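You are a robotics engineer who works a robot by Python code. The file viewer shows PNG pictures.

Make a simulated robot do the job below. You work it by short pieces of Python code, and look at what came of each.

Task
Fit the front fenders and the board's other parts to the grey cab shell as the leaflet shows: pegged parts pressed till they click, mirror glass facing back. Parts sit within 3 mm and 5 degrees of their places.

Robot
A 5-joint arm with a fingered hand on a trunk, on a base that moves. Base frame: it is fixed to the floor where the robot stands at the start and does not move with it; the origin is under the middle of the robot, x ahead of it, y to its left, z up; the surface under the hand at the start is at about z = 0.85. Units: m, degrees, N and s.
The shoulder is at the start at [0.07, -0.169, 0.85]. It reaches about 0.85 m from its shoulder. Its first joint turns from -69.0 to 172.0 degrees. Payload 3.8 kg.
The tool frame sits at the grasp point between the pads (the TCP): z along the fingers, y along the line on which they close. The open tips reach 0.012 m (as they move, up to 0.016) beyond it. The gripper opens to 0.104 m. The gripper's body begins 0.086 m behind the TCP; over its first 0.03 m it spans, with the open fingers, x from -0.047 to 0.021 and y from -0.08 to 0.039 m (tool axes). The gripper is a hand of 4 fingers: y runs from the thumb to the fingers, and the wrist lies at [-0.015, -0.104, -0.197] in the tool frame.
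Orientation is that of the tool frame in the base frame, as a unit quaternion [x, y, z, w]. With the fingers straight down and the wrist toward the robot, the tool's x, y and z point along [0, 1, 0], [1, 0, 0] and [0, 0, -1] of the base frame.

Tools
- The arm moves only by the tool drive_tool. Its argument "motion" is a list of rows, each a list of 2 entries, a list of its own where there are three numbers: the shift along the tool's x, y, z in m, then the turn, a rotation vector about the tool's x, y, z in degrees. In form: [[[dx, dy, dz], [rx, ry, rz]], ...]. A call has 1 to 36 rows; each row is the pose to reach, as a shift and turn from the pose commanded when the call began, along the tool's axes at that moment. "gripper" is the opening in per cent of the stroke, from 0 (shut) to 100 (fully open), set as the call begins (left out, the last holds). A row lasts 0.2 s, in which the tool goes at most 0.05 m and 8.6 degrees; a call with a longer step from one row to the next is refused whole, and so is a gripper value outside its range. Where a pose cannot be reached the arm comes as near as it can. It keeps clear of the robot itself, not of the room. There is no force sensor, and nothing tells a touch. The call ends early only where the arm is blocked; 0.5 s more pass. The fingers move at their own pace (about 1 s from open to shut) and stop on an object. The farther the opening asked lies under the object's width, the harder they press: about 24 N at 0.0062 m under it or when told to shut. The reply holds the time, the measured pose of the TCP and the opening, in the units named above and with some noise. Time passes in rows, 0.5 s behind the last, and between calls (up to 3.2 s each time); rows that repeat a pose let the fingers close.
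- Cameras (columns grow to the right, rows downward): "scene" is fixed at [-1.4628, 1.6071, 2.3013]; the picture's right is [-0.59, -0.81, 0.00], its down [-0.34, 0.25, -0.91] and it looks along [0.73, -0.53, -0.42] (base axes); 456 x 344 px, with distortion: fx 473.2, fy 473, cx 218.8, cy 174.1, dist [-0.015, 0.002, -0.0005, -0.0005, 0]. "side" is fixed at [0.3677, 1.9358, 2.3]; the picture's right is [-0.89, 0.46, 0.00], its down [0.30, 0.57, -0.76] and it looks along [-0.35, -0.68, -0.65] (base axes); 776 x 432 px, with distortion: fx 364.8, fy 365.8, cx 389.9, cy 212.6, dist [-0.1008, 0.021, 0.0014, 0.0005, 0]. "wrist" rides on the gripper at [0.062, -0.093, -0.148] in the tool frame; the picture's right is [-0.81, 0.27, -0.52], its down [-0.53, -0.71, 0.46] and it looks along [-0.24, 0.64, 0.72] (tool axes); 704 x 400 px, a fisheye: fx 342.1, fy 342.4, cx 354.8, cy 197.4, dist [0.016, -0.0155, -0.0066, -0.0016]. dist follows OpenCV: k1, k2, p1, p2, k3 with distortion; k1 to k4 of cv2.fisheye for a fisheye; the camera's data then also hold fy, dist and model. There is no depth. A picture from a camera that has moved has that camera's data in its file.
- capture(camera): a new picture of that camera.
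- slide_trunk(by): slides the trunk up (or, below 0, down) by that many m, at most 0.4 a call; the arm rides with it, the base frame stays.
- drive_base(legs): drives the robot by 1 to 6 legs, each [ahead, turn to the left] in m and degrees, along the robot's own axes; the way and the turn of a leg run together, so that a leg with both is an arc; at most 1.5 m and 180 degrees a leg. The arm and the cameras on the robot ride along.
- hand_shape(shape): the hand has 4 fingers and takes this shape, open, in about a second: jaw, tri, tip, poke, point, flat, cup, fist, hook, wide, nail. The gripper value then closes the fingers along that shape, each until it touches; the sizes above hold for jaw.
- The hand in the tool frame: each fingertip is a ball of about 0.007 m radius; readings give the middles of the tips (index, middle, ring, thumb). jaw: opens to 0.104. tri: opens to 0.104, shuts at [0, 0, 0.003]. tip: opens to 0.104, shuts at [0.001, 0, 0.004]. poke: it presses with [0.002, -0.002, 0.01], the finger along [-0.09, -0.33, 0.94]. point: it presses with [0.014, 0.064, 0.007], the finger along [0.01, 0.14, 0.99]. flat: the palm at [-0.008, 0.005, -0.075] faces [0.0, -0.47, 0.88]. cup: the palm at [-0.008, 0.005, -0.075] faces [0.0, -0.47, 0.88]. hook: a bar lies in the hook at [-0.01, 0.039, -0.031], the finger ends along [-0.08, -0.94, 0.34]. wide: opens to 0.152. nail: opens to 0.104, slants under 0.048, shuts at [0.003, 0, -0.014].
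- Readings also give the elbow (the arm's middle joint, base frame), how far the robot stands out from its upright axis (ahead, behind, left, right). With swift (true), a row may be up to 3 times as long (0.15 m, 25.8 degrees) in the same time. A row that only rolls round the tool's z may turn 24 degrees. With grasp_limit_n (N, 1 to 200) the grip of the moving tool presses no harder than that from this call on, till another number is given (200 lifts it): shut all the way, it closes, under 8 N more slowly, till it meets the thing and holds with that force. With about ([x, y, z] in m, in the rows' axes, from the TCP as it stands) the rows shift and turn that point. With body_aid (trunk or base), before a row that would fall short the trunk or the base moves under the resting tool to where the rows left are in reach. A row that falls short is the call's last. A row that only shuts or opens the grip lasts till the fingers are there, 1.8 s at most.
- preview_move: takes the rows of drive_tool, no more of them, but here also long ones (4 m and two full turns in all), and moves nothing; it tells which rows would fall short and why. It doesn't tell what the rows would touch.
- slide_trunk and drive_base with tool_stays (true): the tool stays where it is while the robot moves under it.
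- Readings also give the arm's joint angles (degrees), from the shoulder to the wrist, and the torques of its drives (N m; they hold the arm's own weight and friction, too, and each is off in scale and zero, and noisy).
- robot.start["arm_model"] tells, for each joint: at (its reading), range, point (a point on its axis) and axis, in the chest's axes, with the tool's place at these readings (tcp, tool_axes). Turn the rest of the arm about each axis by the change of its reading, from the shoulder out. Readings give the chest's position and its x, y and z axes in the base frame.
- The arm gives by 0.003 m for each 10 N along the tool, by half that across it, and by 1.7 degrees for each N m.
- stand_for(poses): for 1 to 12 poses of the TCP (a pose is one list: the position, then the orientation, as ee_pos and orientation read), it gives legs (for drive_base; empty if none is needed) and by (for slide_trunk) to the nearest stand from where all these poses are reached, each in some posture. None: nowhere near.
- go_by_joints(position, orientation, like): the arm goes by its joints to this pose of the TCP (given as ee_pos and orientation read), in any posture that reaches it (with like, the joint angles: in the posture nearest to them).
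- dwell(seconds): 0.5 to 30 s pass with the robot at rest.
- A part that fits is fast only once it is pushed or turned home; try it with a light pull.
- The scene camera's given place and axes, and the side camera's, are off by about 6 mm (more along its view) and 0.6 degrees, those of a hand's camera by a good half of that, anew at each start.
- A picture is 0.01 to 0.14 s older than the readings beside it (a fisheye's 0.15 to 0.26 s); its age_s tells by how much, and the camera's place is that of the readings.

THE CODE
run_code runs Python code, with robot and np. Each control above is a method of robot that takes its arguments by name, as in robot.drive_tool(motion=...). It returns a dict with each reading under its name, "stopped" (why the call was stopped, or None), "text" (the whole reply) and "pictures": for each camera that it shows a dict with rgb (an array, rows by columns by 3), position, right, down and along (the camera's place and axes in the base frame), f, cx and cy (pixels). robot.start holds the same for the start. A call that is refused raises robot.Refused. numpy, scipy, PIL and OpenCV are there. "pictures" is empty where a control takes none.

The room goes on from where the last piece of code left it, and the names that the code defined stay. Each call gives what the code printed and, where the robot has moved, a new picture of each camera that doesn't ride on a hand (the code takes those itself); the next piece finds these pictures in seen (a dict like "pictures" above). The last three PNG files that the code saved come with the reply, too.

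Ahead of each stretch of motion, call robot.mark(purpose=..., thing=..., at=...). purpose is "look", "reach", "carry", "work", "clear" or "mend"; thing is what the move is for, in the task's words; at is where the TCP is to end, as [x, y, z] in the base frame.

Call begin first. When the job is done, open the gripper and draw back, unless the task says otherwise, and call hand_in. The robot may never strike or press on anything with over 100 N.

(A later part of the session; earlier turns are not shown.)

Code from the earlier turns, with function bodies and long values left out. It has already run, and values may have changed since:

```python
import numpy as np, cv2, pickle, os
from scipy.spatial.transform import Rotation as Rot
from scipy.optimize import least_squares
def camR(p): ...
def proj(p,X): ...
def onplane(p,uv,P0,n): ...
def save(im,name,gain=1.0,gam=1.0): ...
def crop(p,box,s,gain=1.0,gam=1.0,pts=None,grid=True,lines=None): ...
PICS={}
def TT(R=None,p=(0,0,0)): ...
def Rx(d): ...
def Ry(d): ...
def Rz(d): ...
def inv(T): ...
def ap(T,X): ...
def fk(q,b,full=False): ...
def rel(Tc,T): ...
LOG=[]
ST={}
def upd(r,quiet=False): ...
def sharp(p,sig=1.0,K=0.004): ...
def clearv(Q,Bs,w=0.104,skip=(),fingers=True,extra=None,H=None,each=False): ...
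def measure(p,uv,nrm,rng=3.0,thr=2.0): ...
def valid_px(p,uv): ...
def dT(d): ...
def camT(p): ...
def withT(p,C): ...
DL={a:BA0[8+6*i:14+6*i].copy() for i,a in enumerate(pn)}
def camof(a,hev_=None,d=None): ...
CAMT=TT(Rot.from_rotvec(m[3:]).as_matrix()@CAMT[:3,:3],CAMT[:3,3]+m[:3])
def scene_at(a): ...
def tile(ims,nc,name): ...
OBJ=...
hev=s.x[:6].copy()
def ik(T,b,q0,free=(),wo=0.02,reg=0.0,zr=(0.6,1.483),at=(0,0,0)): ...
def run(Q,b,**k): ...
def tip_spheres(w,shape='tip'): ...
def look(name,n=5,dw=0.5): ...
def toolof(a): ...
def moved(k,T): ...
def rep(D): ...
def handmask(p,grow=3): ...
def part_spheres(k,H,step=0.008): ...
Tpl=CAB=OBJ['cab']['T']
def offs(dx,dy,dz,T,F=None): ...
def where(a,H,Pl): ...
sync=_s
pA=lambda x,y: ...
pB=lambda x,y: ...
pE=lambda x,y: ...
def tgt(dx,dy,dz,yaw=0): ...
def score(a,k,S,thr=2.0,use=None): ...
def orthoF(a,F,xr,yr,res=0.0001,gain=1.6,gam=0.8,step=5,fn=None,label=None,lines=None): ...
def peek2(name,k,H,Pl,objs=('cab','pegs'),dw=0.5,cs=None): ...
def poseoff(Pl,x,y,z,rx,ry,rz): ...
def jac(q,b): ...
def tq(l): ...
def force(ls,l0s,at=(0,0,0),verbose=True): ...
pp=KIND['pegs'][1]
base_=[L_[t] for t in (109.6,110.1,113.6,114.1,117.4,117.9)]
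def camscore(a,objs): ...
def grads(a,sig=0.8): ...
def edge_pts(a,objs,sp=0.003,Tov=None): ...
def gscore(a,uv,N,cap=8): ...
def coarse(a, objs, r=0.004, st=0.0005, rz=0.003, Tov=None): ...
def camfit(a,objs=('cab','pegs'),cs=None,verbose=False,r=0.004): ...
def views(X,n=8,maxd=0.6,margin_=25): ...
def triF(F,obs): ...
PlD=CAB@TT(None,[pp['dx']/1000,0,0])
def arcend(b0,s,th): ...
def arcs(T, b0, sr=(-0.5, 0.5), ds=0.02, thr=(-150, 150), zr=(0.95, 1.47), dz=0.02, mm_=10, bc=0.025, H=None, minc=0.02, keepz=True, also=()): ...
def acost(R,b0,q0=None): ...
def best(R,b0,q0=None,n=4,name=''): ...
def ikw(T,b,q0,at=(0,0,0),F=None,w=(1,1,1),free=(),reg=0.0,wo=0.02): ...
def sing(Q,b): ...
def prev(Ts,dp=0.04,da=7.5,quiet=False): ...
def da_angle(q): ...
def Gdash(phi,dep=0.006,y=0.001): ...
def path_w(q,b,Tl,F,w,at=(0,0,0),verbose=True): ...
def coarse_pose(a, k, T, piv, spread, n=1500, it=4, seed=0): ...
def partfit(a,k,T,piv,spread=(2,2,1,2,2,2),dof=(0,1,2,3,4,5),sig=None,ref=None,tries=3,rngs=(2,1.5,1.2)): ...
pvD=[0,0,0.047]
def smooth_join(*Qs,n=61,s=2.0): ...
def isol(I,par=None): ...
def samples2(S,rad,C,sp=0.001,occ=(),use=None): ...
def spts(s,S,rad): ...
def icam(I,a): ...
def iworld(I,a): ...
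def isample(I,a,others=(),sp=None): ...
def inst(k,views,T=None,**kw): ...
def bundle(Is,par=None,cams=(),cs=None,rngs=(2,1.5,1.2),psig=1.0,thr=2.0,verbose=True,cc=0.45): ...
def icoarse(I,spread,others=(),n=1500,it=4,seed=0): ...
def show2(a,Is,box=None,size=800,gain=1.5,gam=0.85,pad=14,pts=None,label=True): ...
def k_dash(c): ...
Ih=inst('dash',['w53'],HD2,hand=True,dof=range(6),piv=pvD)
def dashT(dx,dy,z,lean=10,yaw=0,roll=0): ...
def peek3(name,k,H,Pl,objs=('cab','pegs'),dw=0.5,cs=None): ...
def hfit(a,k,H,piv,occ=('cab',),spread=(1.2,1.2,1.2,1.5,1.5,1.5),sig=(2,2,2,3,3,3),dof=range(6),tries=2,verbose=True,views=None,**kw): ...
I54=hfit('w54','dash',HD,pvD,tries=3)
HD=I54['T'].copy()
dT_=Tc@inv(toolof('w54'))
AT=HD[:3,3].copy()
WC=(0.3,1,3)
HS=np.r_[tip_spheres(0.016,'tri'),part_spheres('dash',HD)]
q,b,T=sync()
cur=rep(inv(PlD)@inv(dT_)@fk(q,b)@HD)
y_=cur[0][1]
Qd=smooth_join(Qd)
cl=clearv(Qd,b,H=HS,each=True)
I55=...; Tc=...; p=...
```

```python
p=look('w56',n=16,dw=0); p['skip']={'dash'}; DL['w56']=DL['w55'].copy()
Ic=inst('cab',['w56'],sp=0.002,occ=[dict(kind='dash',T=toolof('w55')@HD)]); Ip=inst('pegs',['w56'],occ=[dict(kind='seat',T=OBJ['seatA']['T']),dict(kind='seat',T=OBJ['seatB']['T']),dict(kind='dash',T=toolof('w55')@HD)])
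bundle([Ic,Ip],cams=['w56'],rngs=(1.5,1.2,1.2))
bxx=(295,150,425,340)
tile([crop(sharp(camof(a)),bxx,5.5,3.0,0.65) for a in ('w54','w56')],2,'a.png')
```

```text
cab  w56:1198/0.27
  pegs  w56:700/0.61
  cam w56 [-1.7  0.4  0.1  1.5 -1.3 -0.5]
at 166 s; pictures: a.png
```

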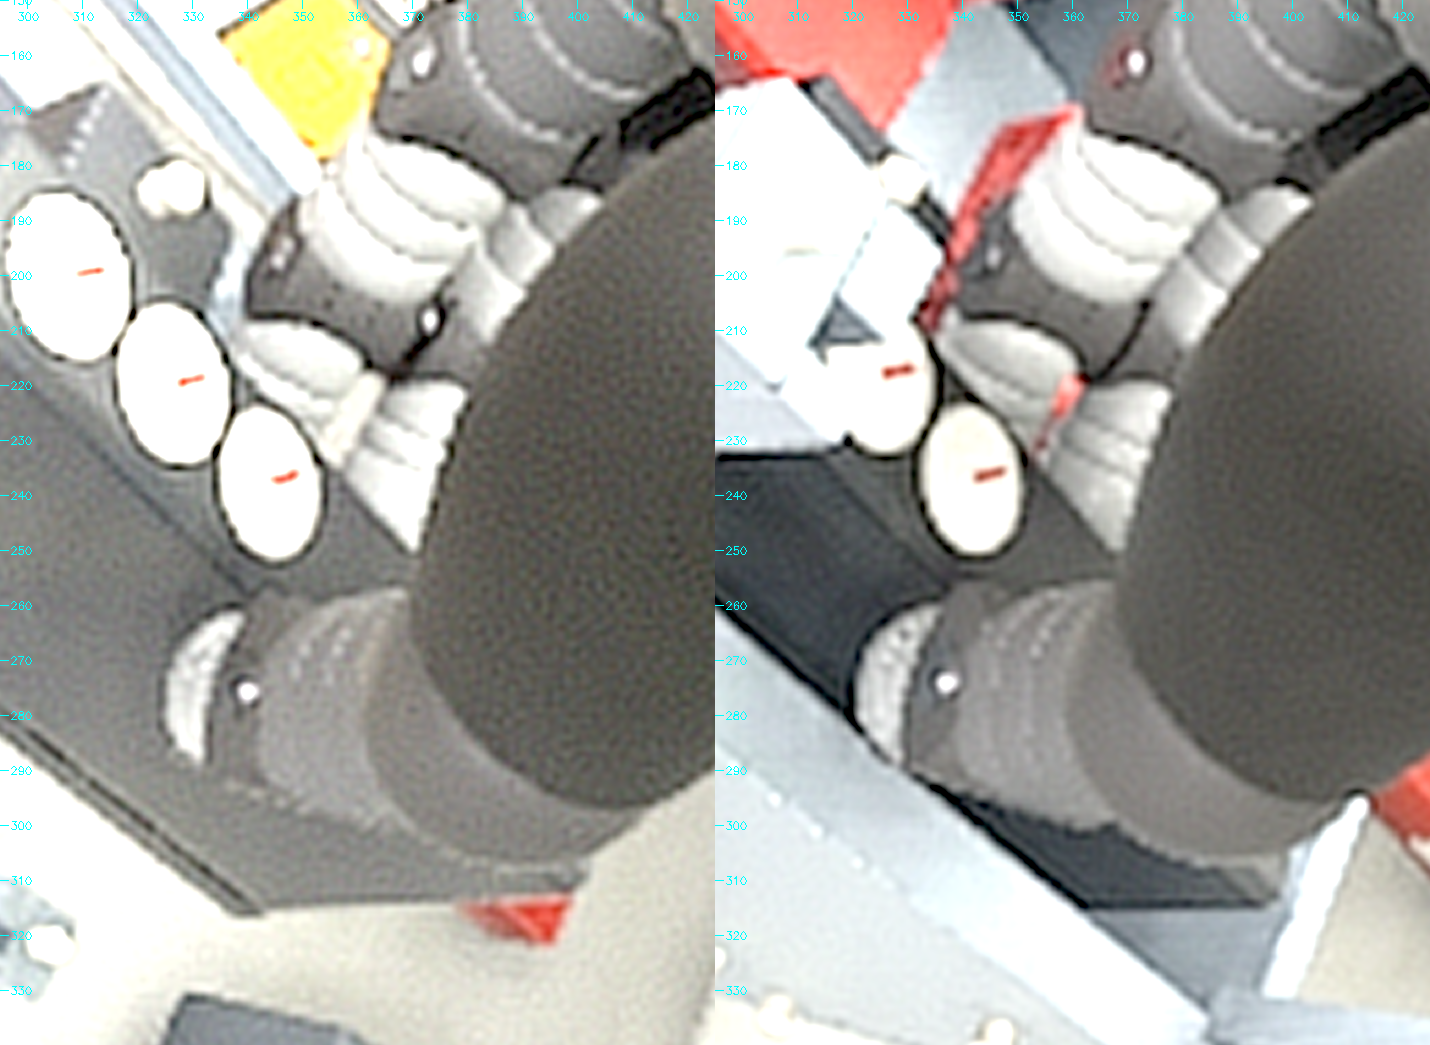

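```python
L15='''
def thumbmask(p,grow=2):
    q=dict(p); t=np.array(p['tips']).copy(); t[:3,2]=-0.06; q['tips']=t; return handmask(q,grow)
def blob(a,uv,r,fn):
    im=PICS[a]['rgb'].astype(float); uv=np.array(uv,float); Y,X=np.mgrid[:im.shape[0],:im.shape[1]]; f=fn(im)
    for i in range(4):
        m=np.hypot(X-uv[0],Y-uv[1])<r; v=f[m]; w=np.maximum(v-(np.median(v)+0.35*(v.max()-np.median(v))),0); uv=np.array([(X[m]*w).sum(),(Y[m]*w).sum()])/w.sum()
    return uv
RED=lambda im:(im[...,0]-im[...,1])/(im[...,0]+im[...,1]+20)
def reltrack(Iref,a,H0,piv,occ=('cab',),pts=(),sig=(2,2,2,2,2,3),rngs=(2,1.3,1.0),filt=None,thr=2.0,cons=(),verbose=True):
    # pose in the hand from picture a, with each edge's own offset taken from the reference picture
    ar=Iref['views'][0]; I=dict(Iref,views=[a],T=H0.copy(),occ=[dict(kind=OBJ[j]['kind'],mirror=OBJ[j].get('mirror'),T=OBJ[j]['T']) for j in occ],filt=filt); c=icam(I,a); cr=icam(Iref,ar); A=TT(None,piv); sg=np.array(sig,float)*np.r_[[1e-3]*3,[np.pi/180]*3]
    for rng in rngs:
        s=isample(I,a); ur=proj(cr,ap(Iref['T'],s['P'])); dr,gr=measure(PICS[ar],ur,s['n'],1.3,thr); ok=(gr>0)&valid_px(cr,ur)&(np.abs(dr)<1.3)
        d,g=measure(PICS[a],s['uv0']+dr[:,None]*s['n'],s['n'],rng,thr); ok&=g>0; uv=(s['uv0']+d[:,None]*s['n'])[ok]; N=s['n'][ok]; P=s['P'][ok]; w=np.sqrt(np.minimum(np.minimum(g,gr),12)/12)[ok]/0.6
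        for X,u,sp_ in pts: P=np.r_[P,[X,X]]; uv=np.r_[uv,[u,u]]; N=np.r_[N,np.eye(2)]; w=np.r_[w,[1/sp_]*2]
        def f(x):
            T=I['T']@A@dT(x*sg)@inv(A); r=((proj(c,ap(T,P))-uv)*N).sum(1); D=inv(Iref['T']@A)@T@A
            return np.r_[w*r/(1+(r/0.4)**2)**0.25,np.r_[D[:3,3],Rot.from_matrix(D[:3,:3]).as_rotvec()]/sg,[fn(T) for fn in cons]]
        so=least_squares(f,np.zeros(6)); I['T']=I['T']@A@dT(so.x*sg)@inv(A)
    C=np.linalg.inv(so.jac.T@so.jac); Jo=np.stack([(A@dT(1e-3*e*sg)@inv(A))[:3,3]/1e-3 for e in np.eye(6)],1); r=((proj(c,ap(I['T'],P))-uv)*N).sum(1); I['res']=(P,uv,r)
    if verbose: print('  track',a,len(P),'med %.2f'%np.median(np.abs(r)),'change',*rep(inv(Iref['T']@A)@I['T']@A),'sd deg',(np.sqrt(np.diag(C))*sig)[3:].round(2),'sd origin',(np.sqrt(np.diag(Jo@C@Jo.T))*1000).round(2))
    return I
'''
open('lib15.py','w').write(L15); exec(L15)
for a in ('w53','w54','w55','w56'): PICS[a]['mask']=thumbmask(PICS[a])
I54=hfit('w54','dash',HD,pvD,tries=1); HD=I54['T'].copy()
def needles(a,H):
    return [blob(a,proj(icam(I54,a),ap(H,X))[0],5,RED) for X in ND]
c_=withT(PICS['w54'],inv(HD)@CAMT@dT(hev)); ND=[onplane(c_,blob('w54',u,5,RED),[0,0,0.0547],[0,0,1])[0] for u in ((329.7,219),(347,236.7))]; print(np.array(ND)*1000)
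H0=I55['T']
for a in ('w55','w56'):
    pts=[(X,u,0.1) for X,u in zip(ND,needles(a,H0))]
    It=reltrack(I54,a,H0,pvD,pts=pts); print(*where(a,It['T'],PlD))
It3=reltrack(I54,'w53',Ih['T'],pvD,occ=(),pts=[(X,u,0.1) for X,u in zip(ND,needles('w53',Ih['T']))],filt=lambda P,e:(P[:,2]>24)&(P[:,1]<33)); print('check vs full fit',*rep(inv(Ih['T'])@It3['T']))
save(show2('w56',[It],box=(295,150,425,340),size=1100,gain=2.5,gam=0.7),'a.png')
```

```text
hfit w54 score 454 change at piv [ 0.08 -0.05 -0.12] [ 0.01  0.05 -0.01]
[[ 1.8221 26.2334 54.7   ]
 [ 1.8194 11.2405 54.7   ]]
  track w55 197 med 0.19 change [-0.64  1.44 -0.57] [ 0.86 -1.76 -2.18] sd deg [0.24 0.21 0.13] sd origin [0.3  0.34 0.25]
[-0.51  1.08 10.85] [ 0.47  8.56 -2.16]
  track w56 197 med 0.20 change [-0.62  1.41 -0.56] [ 0.78 -1.78 -2.17] sd deg [0.24 0.2  0.13] sd origin [0.3  0.34 0.25]
[-0.54  1.08 10.89] [ 0.43  8.54 -2.13]
  track w53 178 med 0.18 change [ 0.52  0.65 -0.88] [-0.94 -0.28 -2.68] sd deg [0.26 0.21 0.15] sd origin [0.36 0.41 0.32]
check vs full fit [-0.03 -0.01 -0.12] [0.14 0.18 0.06]
at 166 s; pictures: a.png
```

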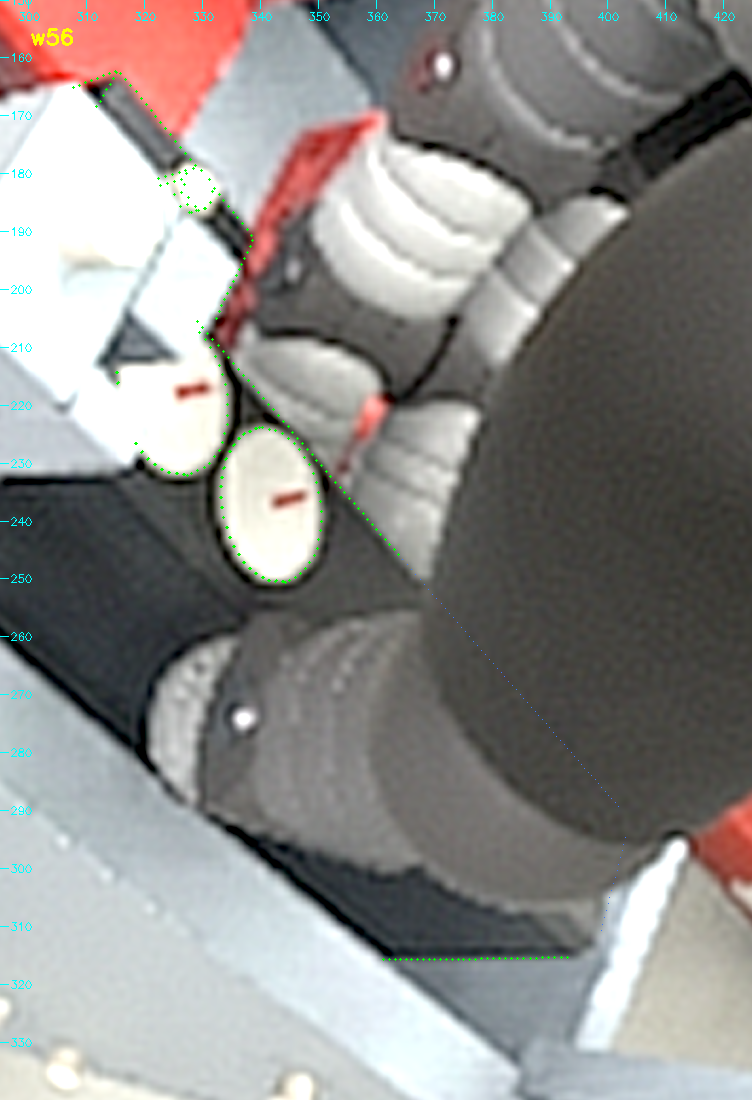

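```python
def nudgew(Tc,Tl,at,w=(1,1,1),F=None,hold=0,quiet=False,**k):
    b=ST['bb']; q0=ik(Tc,b,ST['q'],at=at)[0]; Q=path_w(q0,b,Tl,CAB if F is None else F,w,at=at,verbose=not quiet); Ts=[fk(q,b) for q in Q]
    rows=[rel(Ts[0],T) for T in Ts[1:]]+[rel(Ts[0],Ts[-1])]*hold
    r=upd(robot.drive_tool(motion=rows,**k),True)
    if not quiet: print('nudge t',r['t'],r['stopped'],'w',r['gripper_width'],'tq',tq(r),[l for l in r['text'].split('\n') if 'short' in l or 'block' in l])
    return Ts[-1]
def camfit2(a,objs=('cab','pegs'),occ=(),cs=None,r=0.004,verbose=True):
    DL[a]=np.zeros(6); d,s=coarse(a,objs,r=r); DL[a][:3]=-camR(camof(a)).T@d; Ts=scene_at(a)
    oc=[dict(kind=OBJ[j]['kind'],mirror=OBJ[j].get('mirror'),T=Ts[j]) for j in occ]
    Is=[inst(k,[a],Ts[k],occ=oc,sp=0.002 if k!='pegs' else 0.0013) for k in objs]
    bundle(Is,cams=[a],rngs=(2.5,1.5,1.2),cs=cs or [.002]*3+[.003]*3,verbose=False)
    if verbose: print('cam',a,'coarse %.2f'%s,(DL[a]*1000).round(1),[round(I['score']) for I in Is])
def peek4(name,k,H,Pl,objs=('cab','pegs'),occ=(),dw=0.5,n=8):
    p=look(name,dw=dw,n=n); OBJ[k]['T']=(camT(p)@inv(CAMT))@H; p['scene'][k]=(OBJ[k].get('ver',0),OBJ[k]['T'].copy()); p['skip']={k}
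    camfit2(name,objs,tuple(occ)+(k,)); OBJ[k]['T']=toolof(name)@H; p['scene'][k]=(OBJ[k].get('ver',0),OBJ[k]['T'].copy()); p['mask']=thumbmask(p)
    print(name,'by hand',*where(name,H,Pl),'tips',(p['tips'][[0,1,-1]]*1000).round(1).tolist()); return p
def dashlook(a):
    global It
    p=peek4(a,'dash',It['T'],PlD,occ=('seatA','seatB'))
    It=reltrack(I54,a,It['T'],pvD,pts=[(X,u,0.1) for X,u in zip(ND,needles(a,It['T']))]); D=inv(PlD)@toolof(a)@It['T']
    print('dash',*rep(D),'holes',(ap(D,[[0,pp['dl']/1000,0],[0,pp['dr']/1000,0]])*1000-[[0,pp['dl'],0],[0,pp['dr'],0]]).round(2).tolist())
    print('thumb to wall %.1f'%(ap(inv(CAB)@toolof(a),p['tips'][3])[0]*1000-7+59.7)); force(LOG[-2:],base_)
base_=LOG[-3:]
HD=It['T'].copy(); AT=HD[:3,3].copy(); dT_=Tc@inv(toolof('w56'))
def dt(*a,**k): return dT_@dashT(*a,**k)
Tc=nudgew(Tc,[dt(0,0.4,9,9.3,-1),dt(0,0,7.0)],AT,WC)
dashlook('w57'); save(show2('w57',[It],box=(295,150,425,340),size=900,gain=2.5,gam=0.7),'a.png')
```

```text
end q [ 13.9  14.4 104.4 -88.  -17.4] mm 0.00 deg [-0.51  0.01 -0.  ]
nudge t 166.7 None w 0.014 tq [10.06  3.9   7.64  0.84  0.04] []
cam w57 coarse 0.66 [-0.9  1.   0.3  2.3  3.4 -0.9] [893, 360]
w57 by hand [-0.4   1.15  6.13] [-0.26  9.84 -0.31] tips [[7.3, 14.0, 2.8], [-8.2, 12.6, 3.9], [1.8, -16.4, 3.1]]
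  track w57 128 med 0.21 change [-0.39  1.26 -0.53] [-0.19 -1.72 -4.54] sd deg [0.3  0.57 0.24] sd origin [0.68 0.46 0.35]
dash [-0.2   0.19  6.13] [-1.47  9.87 -2.58] holes [[1.5, 0.13, 4.95], [-1.21, 0.22, 6.83]]
thumb to wall 0.6
t 167.2 hand pushes (cab axes) [ 0.5 -1.   0. ] res [-0.53  0.06  0.3   0.06 -0.  ]
at 167 s; pictures: scene, side, a.png
```

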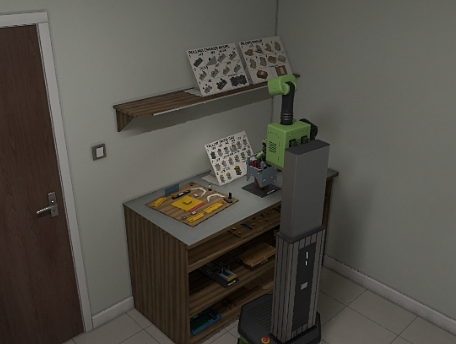

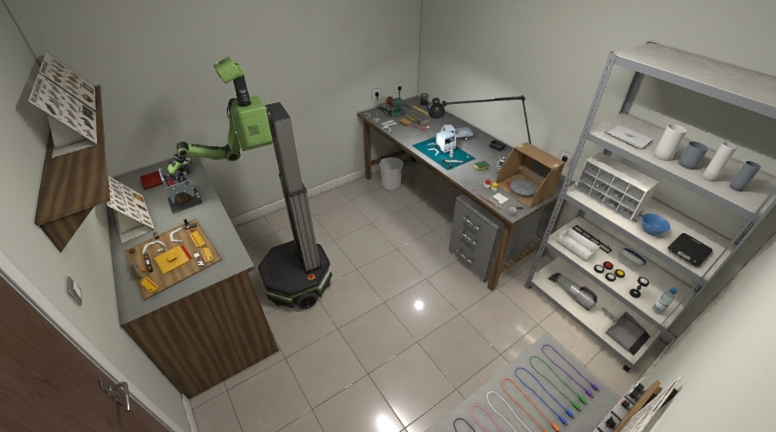

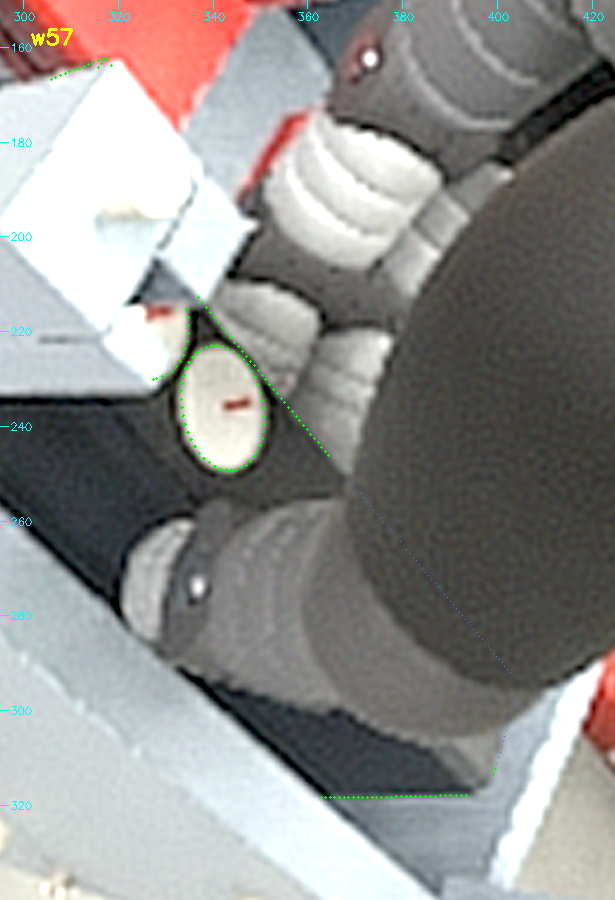

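```python
HD=It['T'].copy(); AT=HD[:3,3].copy(); dT_=Tc@inv(toolof('w57'))
Tc=nudgew(Tc,[dt(-0.1,0,7.2,10.4,-1.3,-1.5),dt(0,0,6.9,10.8,0,-1.5)],AT,WC)
dashlook('w58'); save(show2('w58',[It],box=(295,150,425,340),size=900,gain=2.5,gam=0.7),'a.png')
```

```text
end q [ 14.2  14.  104.1 -88.3 -20.3] mm 0.00 deg [-1.14  0.02 -0.01]
nudge t 167.9 None w 0.0135 tq [10.93  3.61  7.63  0.79  0.04] []
cam w58 coarse 0.69 [-0.8  1.2  0.4  1.3  0.4 -0.7] [895, 374]
w58 by hand [ 0.66 -0.6   7.01] [-2.63 10.72 -0.38] tips [[7.3, 14.0, 2.8], [-8.2, 12.6, 3.9], [0.3, -15.6, 3.1]]
  track w58 139 med 0.23 change [-0.76  1.69 -0.  ] [-0.33 -1.65 -4.16] sd deg [0.27 0.39 0.17] sd origin [0.43 0.35 0.27]
dash [ 0.33 -0.29  7.6 ] [-2.73 10.79  0.02] holes [[0.14, -0.33, 5.71], [0.44, -0.26, 8.72]]
thumb to wall 3.1
t 168.4 hand pushes (cab axes) [ 0.3 -0.6  1. ] res [-0.15  0.11  0.09  0.02  0.02]
at 168 s; pictures: scene, side, a.png
```

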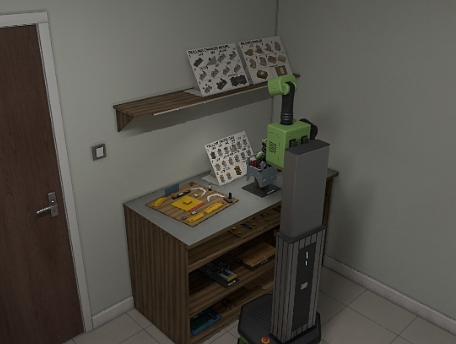

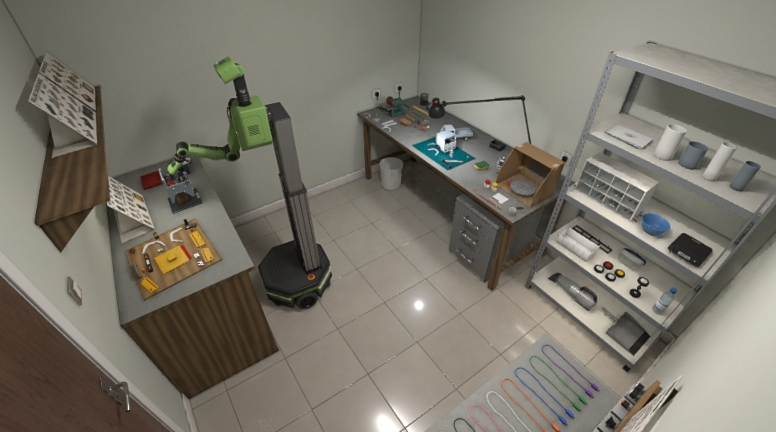

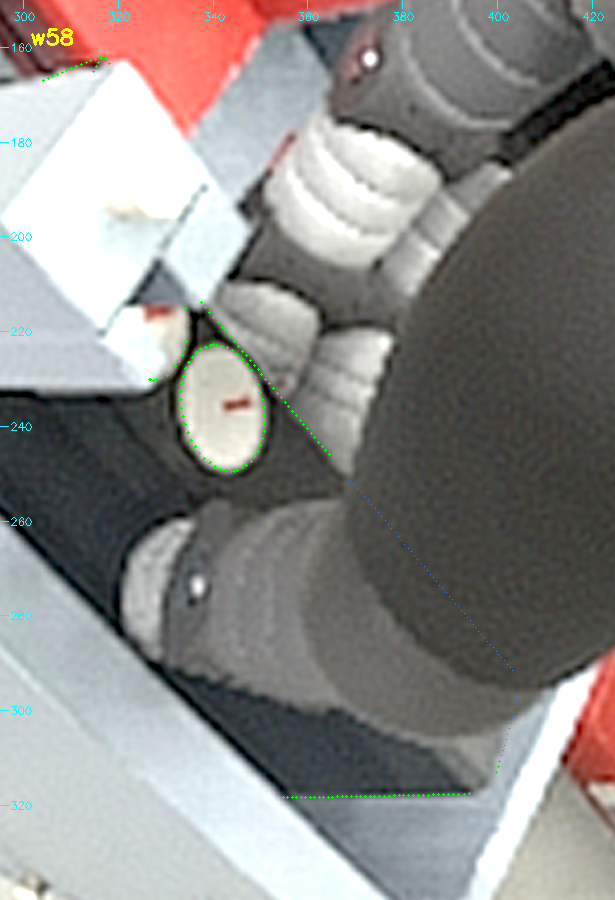

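```python
def sh(dx,dy,dz,T=None): return offs(dx/1000,dy/1000,dz/1000,Tc if T is None else T)
robot.mark(purpose='work',thing='dashboard',at=dashT(0,0,2)[:3,3].tolist())
base_=LOG[-4:]
Tc=nudgew(Tc,[sh(0,0.3,-1.0),sh(0.1,0.3,-2.0),sh(-0.5,0.3,-2.7),sh(-0.2,0.3,-3.3)],AT,WC)
dashlook('w59'); save(show2('w59',[It],box=(295,150,425,340),size=900,gain=2.5,gam=0.7),'a.png')
```

```text
end q [ 14.   14.  103.8 -87.7 -20.2] mm 0.00 deg [ 0.09 -0.    0.  ]
nudge t 169.4 None w 0.0135 tq [10.3   3.49  7.29  0.74  0.11] []
cam w59 coarse 0.66 [-1.   0.5  0.1 -0.4  1.1 -0.4] [896, 348]
w59 by hand [0.31 0.27 4.74] [-2.64 10.76  0.06] tips [[7.9, 12.4, 2.7], [-8.2, 12.6, 3.9], [0.3, -15.6, 3.1]]
  track w59 95 med 0.50 change [ 0.49  0.48 -3.16] [ 7.82  0.96 -4.06] sd deg [0.33 0.66 0.24] sd origin [0.75 0.57 0.35]
dash [-1.32  5.62  2.07] [ 5.39 13.64 -0.78] holes [[-0.34, 5.44, 5.74], [-1.9, 5.73, -0.09]]
thumb to wall 3.0
t 169.9 hand pushes (cab axes) [ 0.3  0.9 -0.9] res [ 0.32 -0.04 -0.19 -0.03  0.  ]
at 170 s; pictures: scene, side, a.png
```

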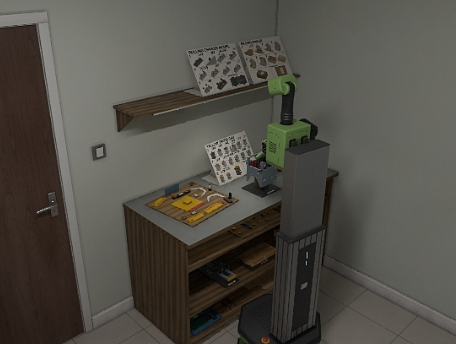

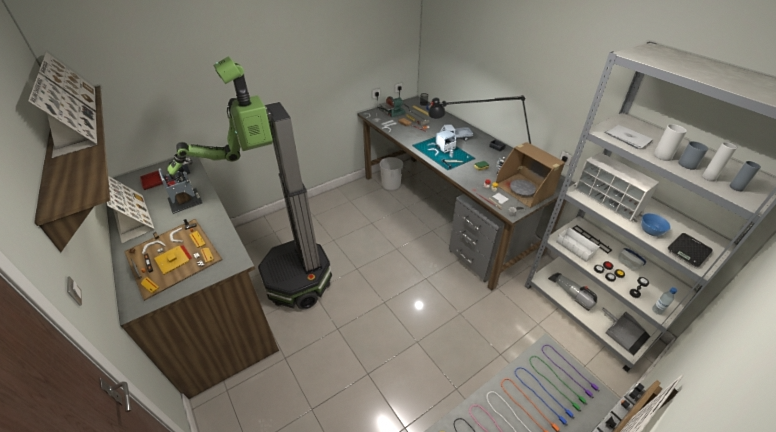

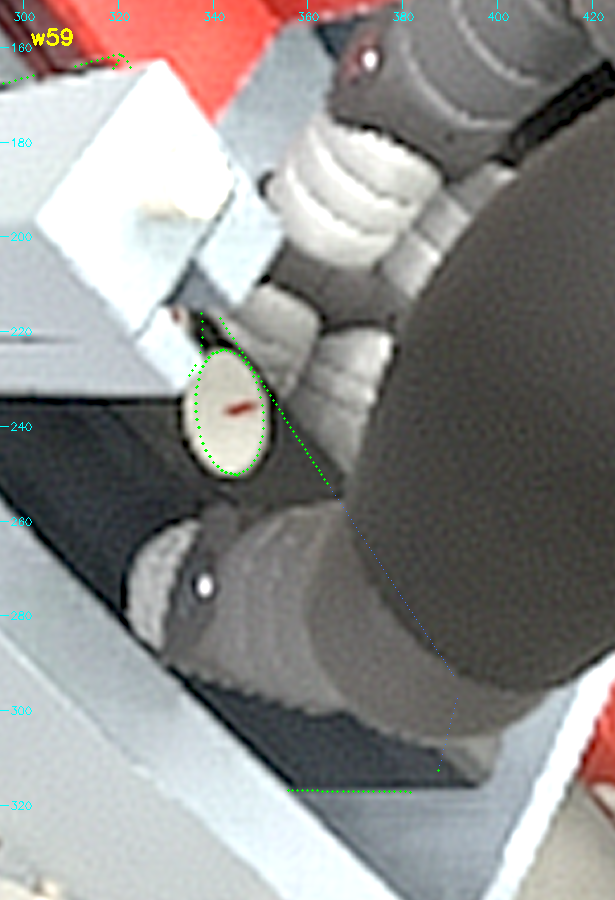

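```python
L15b=L15.replace("cons=(),verbose=True):","cons=(),verbose=True,Hp=None):").replace("D=inv(Iref['T']@A)@T@A\n","D=inv((Iref['T'] if Hp is None else Hp)@A)@T@A\n").replace("*rep(inv(Iref['T']@A)@I['T']@A)","*rep(inv((Iref['T'] if Hp is None else Hp)@A)@I['T']@A)")
exec(L15b); open('lib15.py','w').write(L15b)
FD=lambda P,e:(P[:,1]<21)&(P[:,0]<12)
def dashfit(a,H0,Hp):
    I=reltrack(I54,a,H0,pvD,pts=[(ND[1],needles(a,H0)[1],0.1)],filt=FD,Hp=Hp,sig=(0.8,1,0.6,1.2,1.2,2)); D=inv(PlD)@toolof(a)@I['T']
    print('dash',*rep(D),'holes',(ap(D,[[0,pp['dl']/1000,0],[0,pp['dr']/1000,0]])*1000-[[0,pp['dl'],0],[0,pp['dr'],0]]).round(2).tolist()); return I
I57=dashfit('w57',HD,HD); I58=dashfit('w58',I57['T'],I57['T']); It=dashfit('w59',I58['T'],I58['T'])
tile([show2(a,[I],box=(310,195,415,330),size=800,gain=2.5,gam=0.7) for a,I in (('w58',I58),('w59',It))],2,'a.png')
```

```text
track w57 100 med 0.18 change [ 0.1  -0.12 -0.04] [-0.37 -0.24 -0.18] sd deg [0.6  0.54 0.28] sd origin [0.67 0.78 0.42]
dash [ 0.07 -0.26  6.05] [-1.86  9.63 -2.72] holes [[1.85, -0.32, 4.6], [-0.99, -0.22, 6.91]]
  track w58 108 med 0.22 change [ 0.15 -0.09 -0.12] [ 0.03 -0.16  0.05] sd deg [0.56 0.5  0.3 ] sd origin [0.64 0.75 0.42]
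dash [ 1.2  -1.1   6.76] [-2.98 10.32 -0.47] holes [[1.34, -1.16, 4.66], [1.12, -1.07, 8.0]]
  track w59 103 med 0.20 change [ 0.08 -0.55  0.07] [ 0.45 -0.    1.35] sd deg [0.59 0.48 0.28] sd origin [0.62 0.78 0.42]
dash [ 1.28 -0.73  3.97] [-2.32 10.31  0.88] holes [[0.52, -0.77, 2.41], [1.73, -0.71, 4.89]]
at 170 s; pictures: a.png
```

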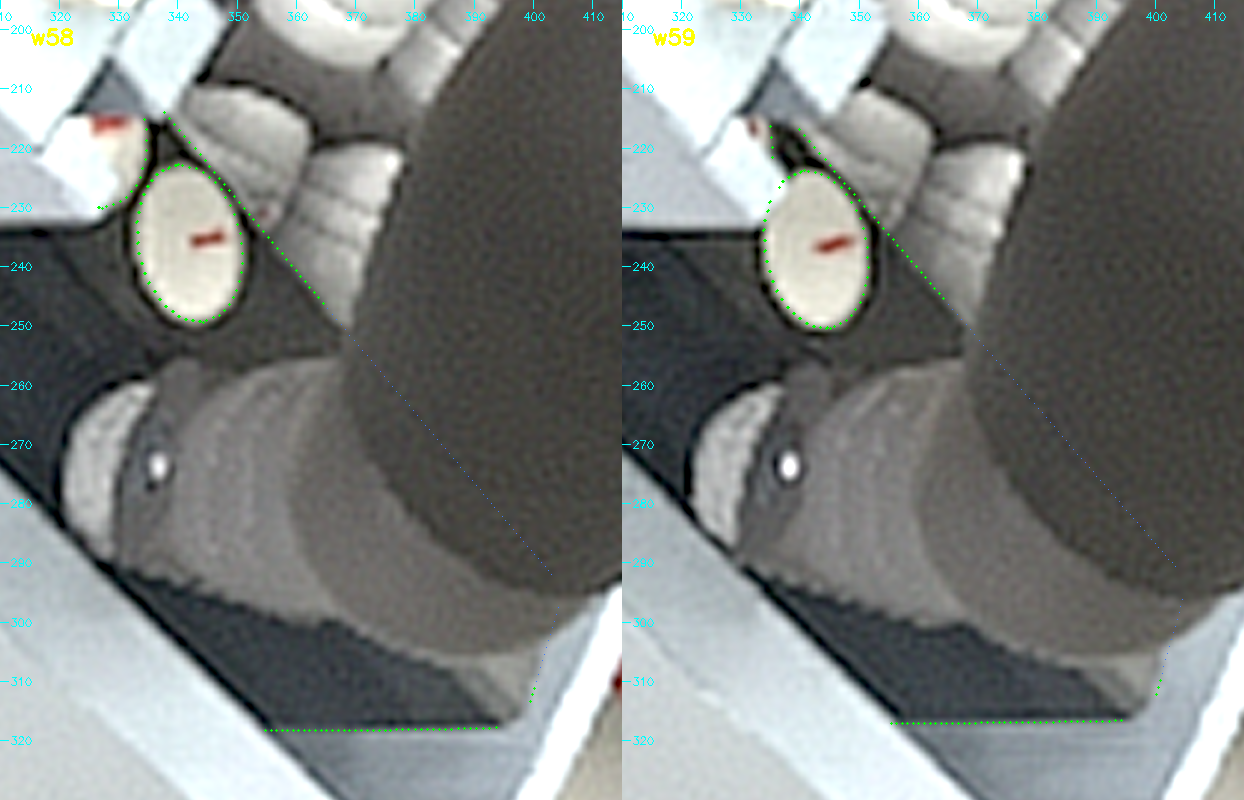

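```python
HD=It['T'].copy(); AT=ap(HD,[0,pp['dl']/1000,0]); D=inv(PlD)@toolof('w59')@HD; hz=ap(D,[0,pp['dl']/1000,0]); print(hz)
A_=TT(None,[0,pp['dl']/1000,0]); dT_=Tc@inv(toolof('w59'))
def dh(z,yaw,lean=10.3,roll=0,dx=0): return dT_@PlD@TT(Rz(yaw)@Rx(roll)@Ry(lean),[hz[0]+dx/1000,hz[1],z/1000])@inv(A_)@inv(HD)
Tc=nudgew(Tc,[dh(2.4,0.2),dh(1.8,-0.2),dh(1.2,-0.9),dh(0.7,0.6),dh(0.2,0,9.5)],AT,WC)
def dashlook(a):
    global It
    p=peek4(a,'dash',It['T'],PlD,occ=('seatA','seatB')); It=dashfit(a,It['T'],It['T'])
    print('thumb to wall %.1f'%(ap(inv(CAB)@toolof(a),p['tips'][3])[0]*1000-7+59.7)); force(LOG[-2:],base_)
    save(show2(a,[It],box=(310,195,415,330),size=800,gain=2.5,gam=0.7),'a.png')
dashlook('w60')
```

```text
[0.0005 0.0393 0.0024]
end q [ 13.3  14.2 104.1 -86.9 -18.7] mm 0.00 deg [-1.87  0.03 -0.01]
nudge t 171.4 None w 0.0132 tq [10.59  3.73  7.07  0.6   0.02] []
cam w60 coarse 0.67 [-1.4  0.1  0.5  1.1  1.6 -1.7] [884, 365]
w60 by hand [ 0.2  -0.99  2.06] [-2.03  9.66  0.12] tips [[9.0, 13.3, 3.5], [-8.2, 12.6, 3.9], [1.3, -14.9, 3.6]]
  track w60 90 med 0.17 change [ 0.05  0.01 -0.1 ] [ 0.98  0.37 -0.27] sd deg [0.62 0.53 0.27] sd origin [0.66 0.81 0.42]
dash [-0.06 -0.19  1.97] [-1.08 10.03 -0.24] holes [[0.04, -0.2, 1.21], [-0.12, -0.19, 2.43]]
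thumb to wall 1.9
t 171.9 hand pushes (cab axes) [-0.2  0.1 -0.6] res [ 0.2  -0.05 -0.11 -0.02 -0.  ]
at 172 s; pictures: scene, side, a.png
```

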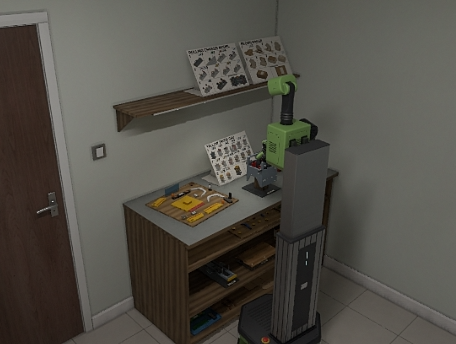

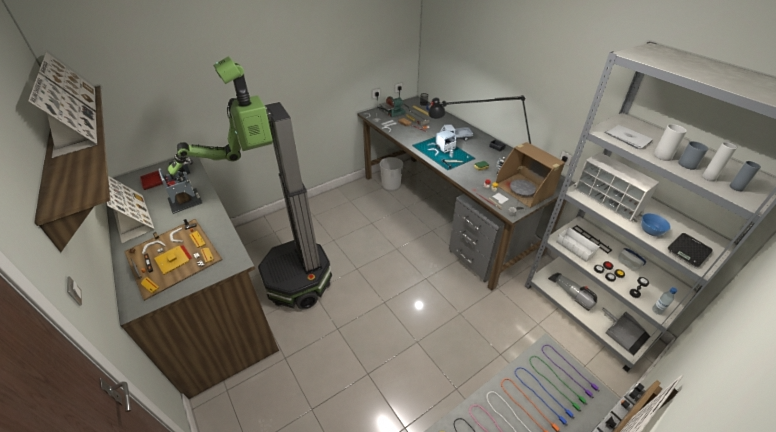

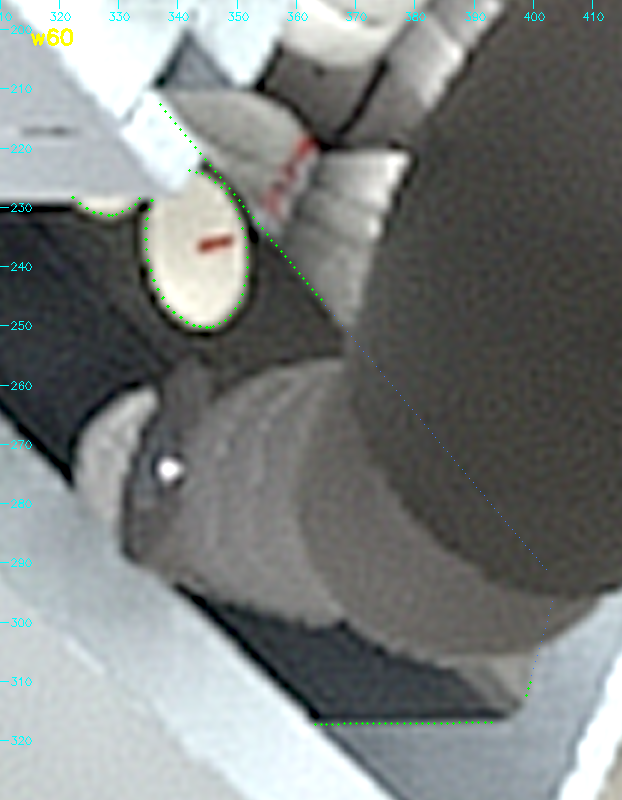

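```python
Tc=nudgew(Tc,[sh(0,0,-1.0),sh(0,0,-1.8)],(0,0,0),(1,1,1),quiet=True); force(LOG[-1:],base_)
robot.mark(purpose='work',thing='dashboard',at=sh(-12,0,14)[:3,3].tolist())
Tc=nudgew(Tc,[sh(1.2,0,0.8),sh(1.8,0,1.5),sh(2.2,0,5),sh(1.5,0,12),sh(-3,0,20)],(0,0,0),(1,1,1),gripper=21)
moved('dash',PlD)
p=look('w61',n=8); camfit2('w61',('cab','pegs'),occ=('seatA','seatB','dash')); p['mask']=thumbmask(p)
print((ap(inv(CAB)@toolof('w61'),p['tips'])*1000).round(1))
Id=inst('dash',['w61'],PlD,dof=range(6),occ=[dict(kind='cab',T=CAB)],sig=(0.3,0.3,1,1,3,0.3)); bundle([Id])
save(show2('w61',[inst('dash',['w61'],PlD),inst('cab',['w61'])],box=(220,150,440,370),size=1000,gain=2.2,gam=0.75),'a.png')
```

```text
t 172.4 hand pushes (cab axes) [ 0.3  0.6 -3.9] res [ 0.05 -0.23 -0.02 -0.   -0.04]
end q [ 14.1  14.6 106.9 -90.5 -18.8] mm 0.00 deg [-0.43  0.06 -0.22]
nudge t 173.8 None w 0.0228 tq [10.74  2.98  7.01  0.73  0.07] []
cam w61 coarse 0.68 [-1.4  1.2 -1.1  2.2  0.7  0.4] [901, 375]
[[-22.7   9.8  59.7]
 [-20.8  -6.   65.5]
 [-32.7   2.5 132.7]
 [-58.2  -0.8  69. ]]
  dash  w61:51/0.50 moved [-0.01  0.01 -0.05] [-0.22 -0.26  0.02] sd [0.29 0.29 0.74 8.11 9.26 4.31]
at 174 s; pictures: scene, side, a.png
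```

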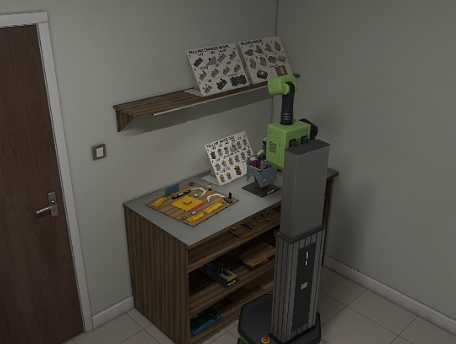

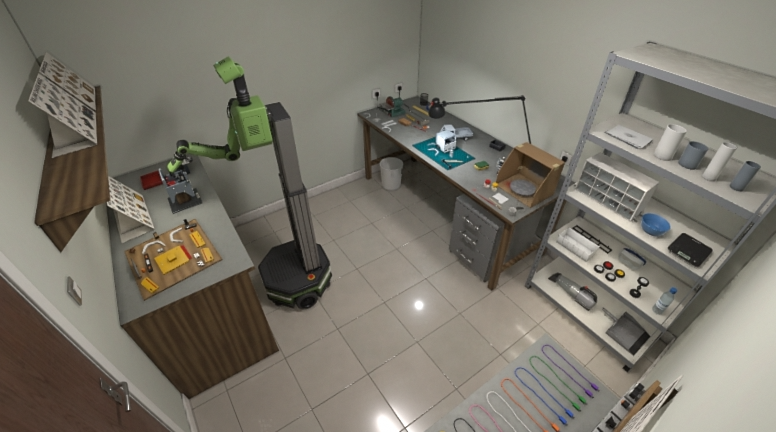

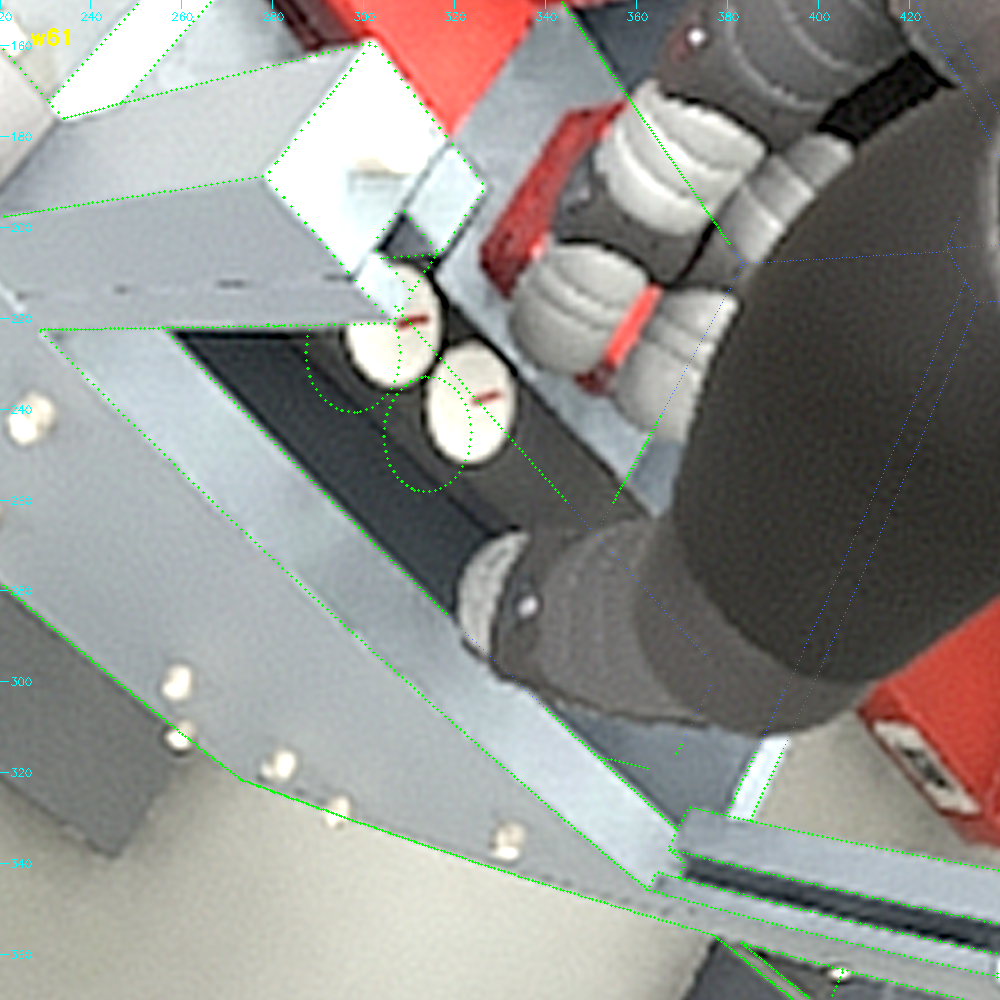

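```python
oc=[dict(kind='cab',T=CAB)]
for nm,T_ in (('lean',poseoff(PlD,0,0,1.5,0,6,0)),('top',poseoff(PlD,1,0,4.5,0,2,0))):
    for df,sg in (((2,3,4),(1,1,3,2,6,1)),(range(6),(1.5,1.5,3,2,6,1.5))):
        Id=inst('dash',['w61'],T_,dof=df,occ=oc,sig=sg); icoarse(Id,(0.7,0.7,1.5,1,2.5,0.5)); bundle([Id],verbose=False); print(nm,len(df),'score %.0f'%Id['score'],*rep(inv(PlD)@Id['T']))
        if nm=='lean' and len(df)==3: Id0=Id
save(show2('w61',[Id0],box=(260,180,400,340),size=1000,gain=2.2,gam=0.75),'a.png')
```

```text
lean 3 score 123 [0.61 0.08 8.37] [-2.34  2.54  0.11]
lean 6 score 132 [1.73 0.55 6.1 ] [-0.61  3.05  2.54]
top 3 score 115 [1.14 0.06 7.7 ] [-2.12  2.36  0.07]
top 6 score 133 [1.66 0.69 6.29] [-0.6   3.    2.48]
at 174 s; pictures: a.png
```

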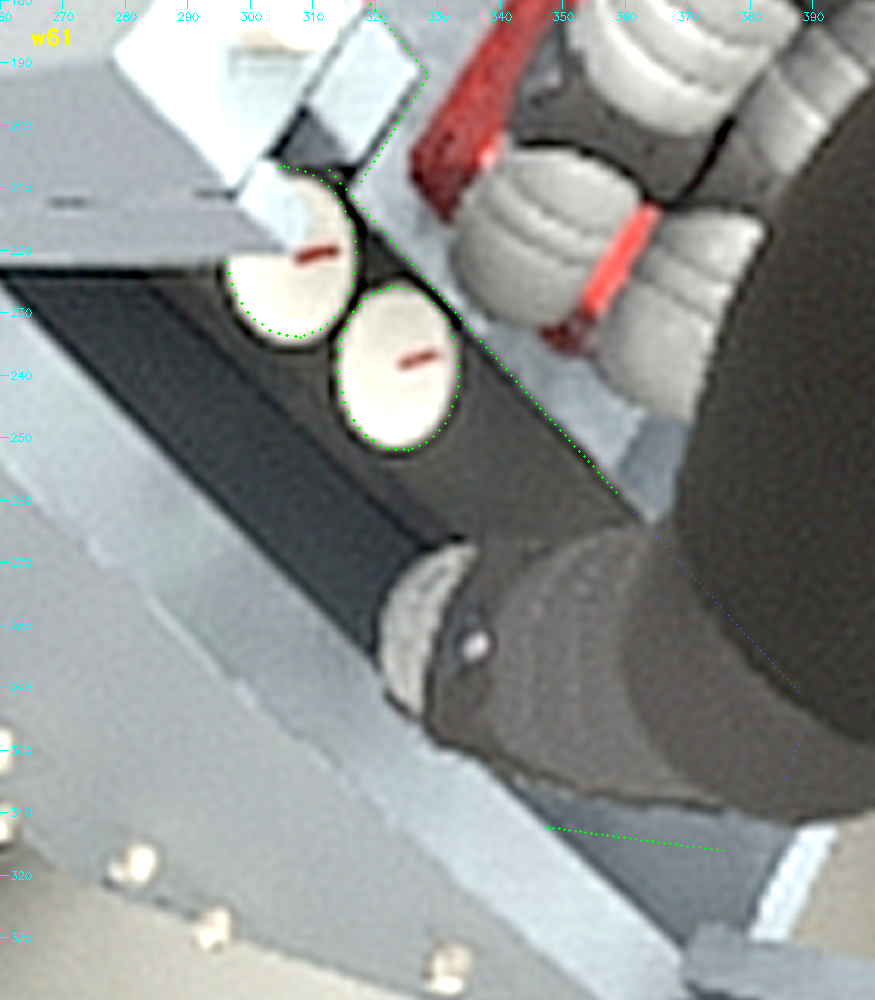

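```python
robot.mark(purpose='look',thing='dashboard',at=sh(0,-8,45)[:3,3].tolist())
Tc=nudgew(Tc,[sh(0,0,8),sh(0,-3,25),sh(0,-8,45)],(0,0,0),(1,1,1))
p=look('w62',n=8); camfit2('w62',('cab','pegs'),occ=('seatA','seatB','dash')); p['mask']=thumbmask(p)
Id=inst('dash',['w62'],poseoff(PlD,1.7,0.5,5,-0.6,3,2.5),dof=range(6),occ=oc,sig=(3,3,3,3,6,3)); icoarse(Id,(1.5,1.5,2,1.5,2.5,1.5)); bundle([Id],verbose=False); print('score %.0f'%Id['score'],*rep(inv(PlD)@Id['T']))
I2=inst('dash',['w61','w62'],Id['T'],dof=range(6),occ=oc,sig=(3,3,3,3,6,3)); bundle([I2]); print(*rep(inv(PlD)@I2['T']))
tile([show2('w62',[I2],box=(200,160,400,360),size=900,gain=2.2,gam=0.75),show2('w62',[inst('dash',['w62'],PlD,occ=oc)],box=(200,160,400,360),size=900,gain=2.2,gam=0.75)],2,'a.png')
```

```text
end q [ 18.   16.  110.8 -98.4 -19.6] mm 0.00 deg [-1.46  0.26 -0.76]
nudge t 175.5 None w 0.023 tq [10.78  4.66  7.42  0.63  0.06] []
cam w62 coarse 0.69 [-0.9 -0.2 -0.1  2.4  4.  -1.3] [993, 391]
score 34 [-1.85  2.29  2.81] [-4.04 -6.99  3.15]
  dash  w61:42/0.51 w62:52/0.30 moved [ 0.92  0.45 -1.54] [ 0.92 -0.92 -0.07] sd [ 1.13  1.18  1.11 19.68 20.87  4.22]
[-0.76  2.69  1.37] [-3.1  -7.89  3.16]
at 176 s; pictures: scene, side, a.png
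```

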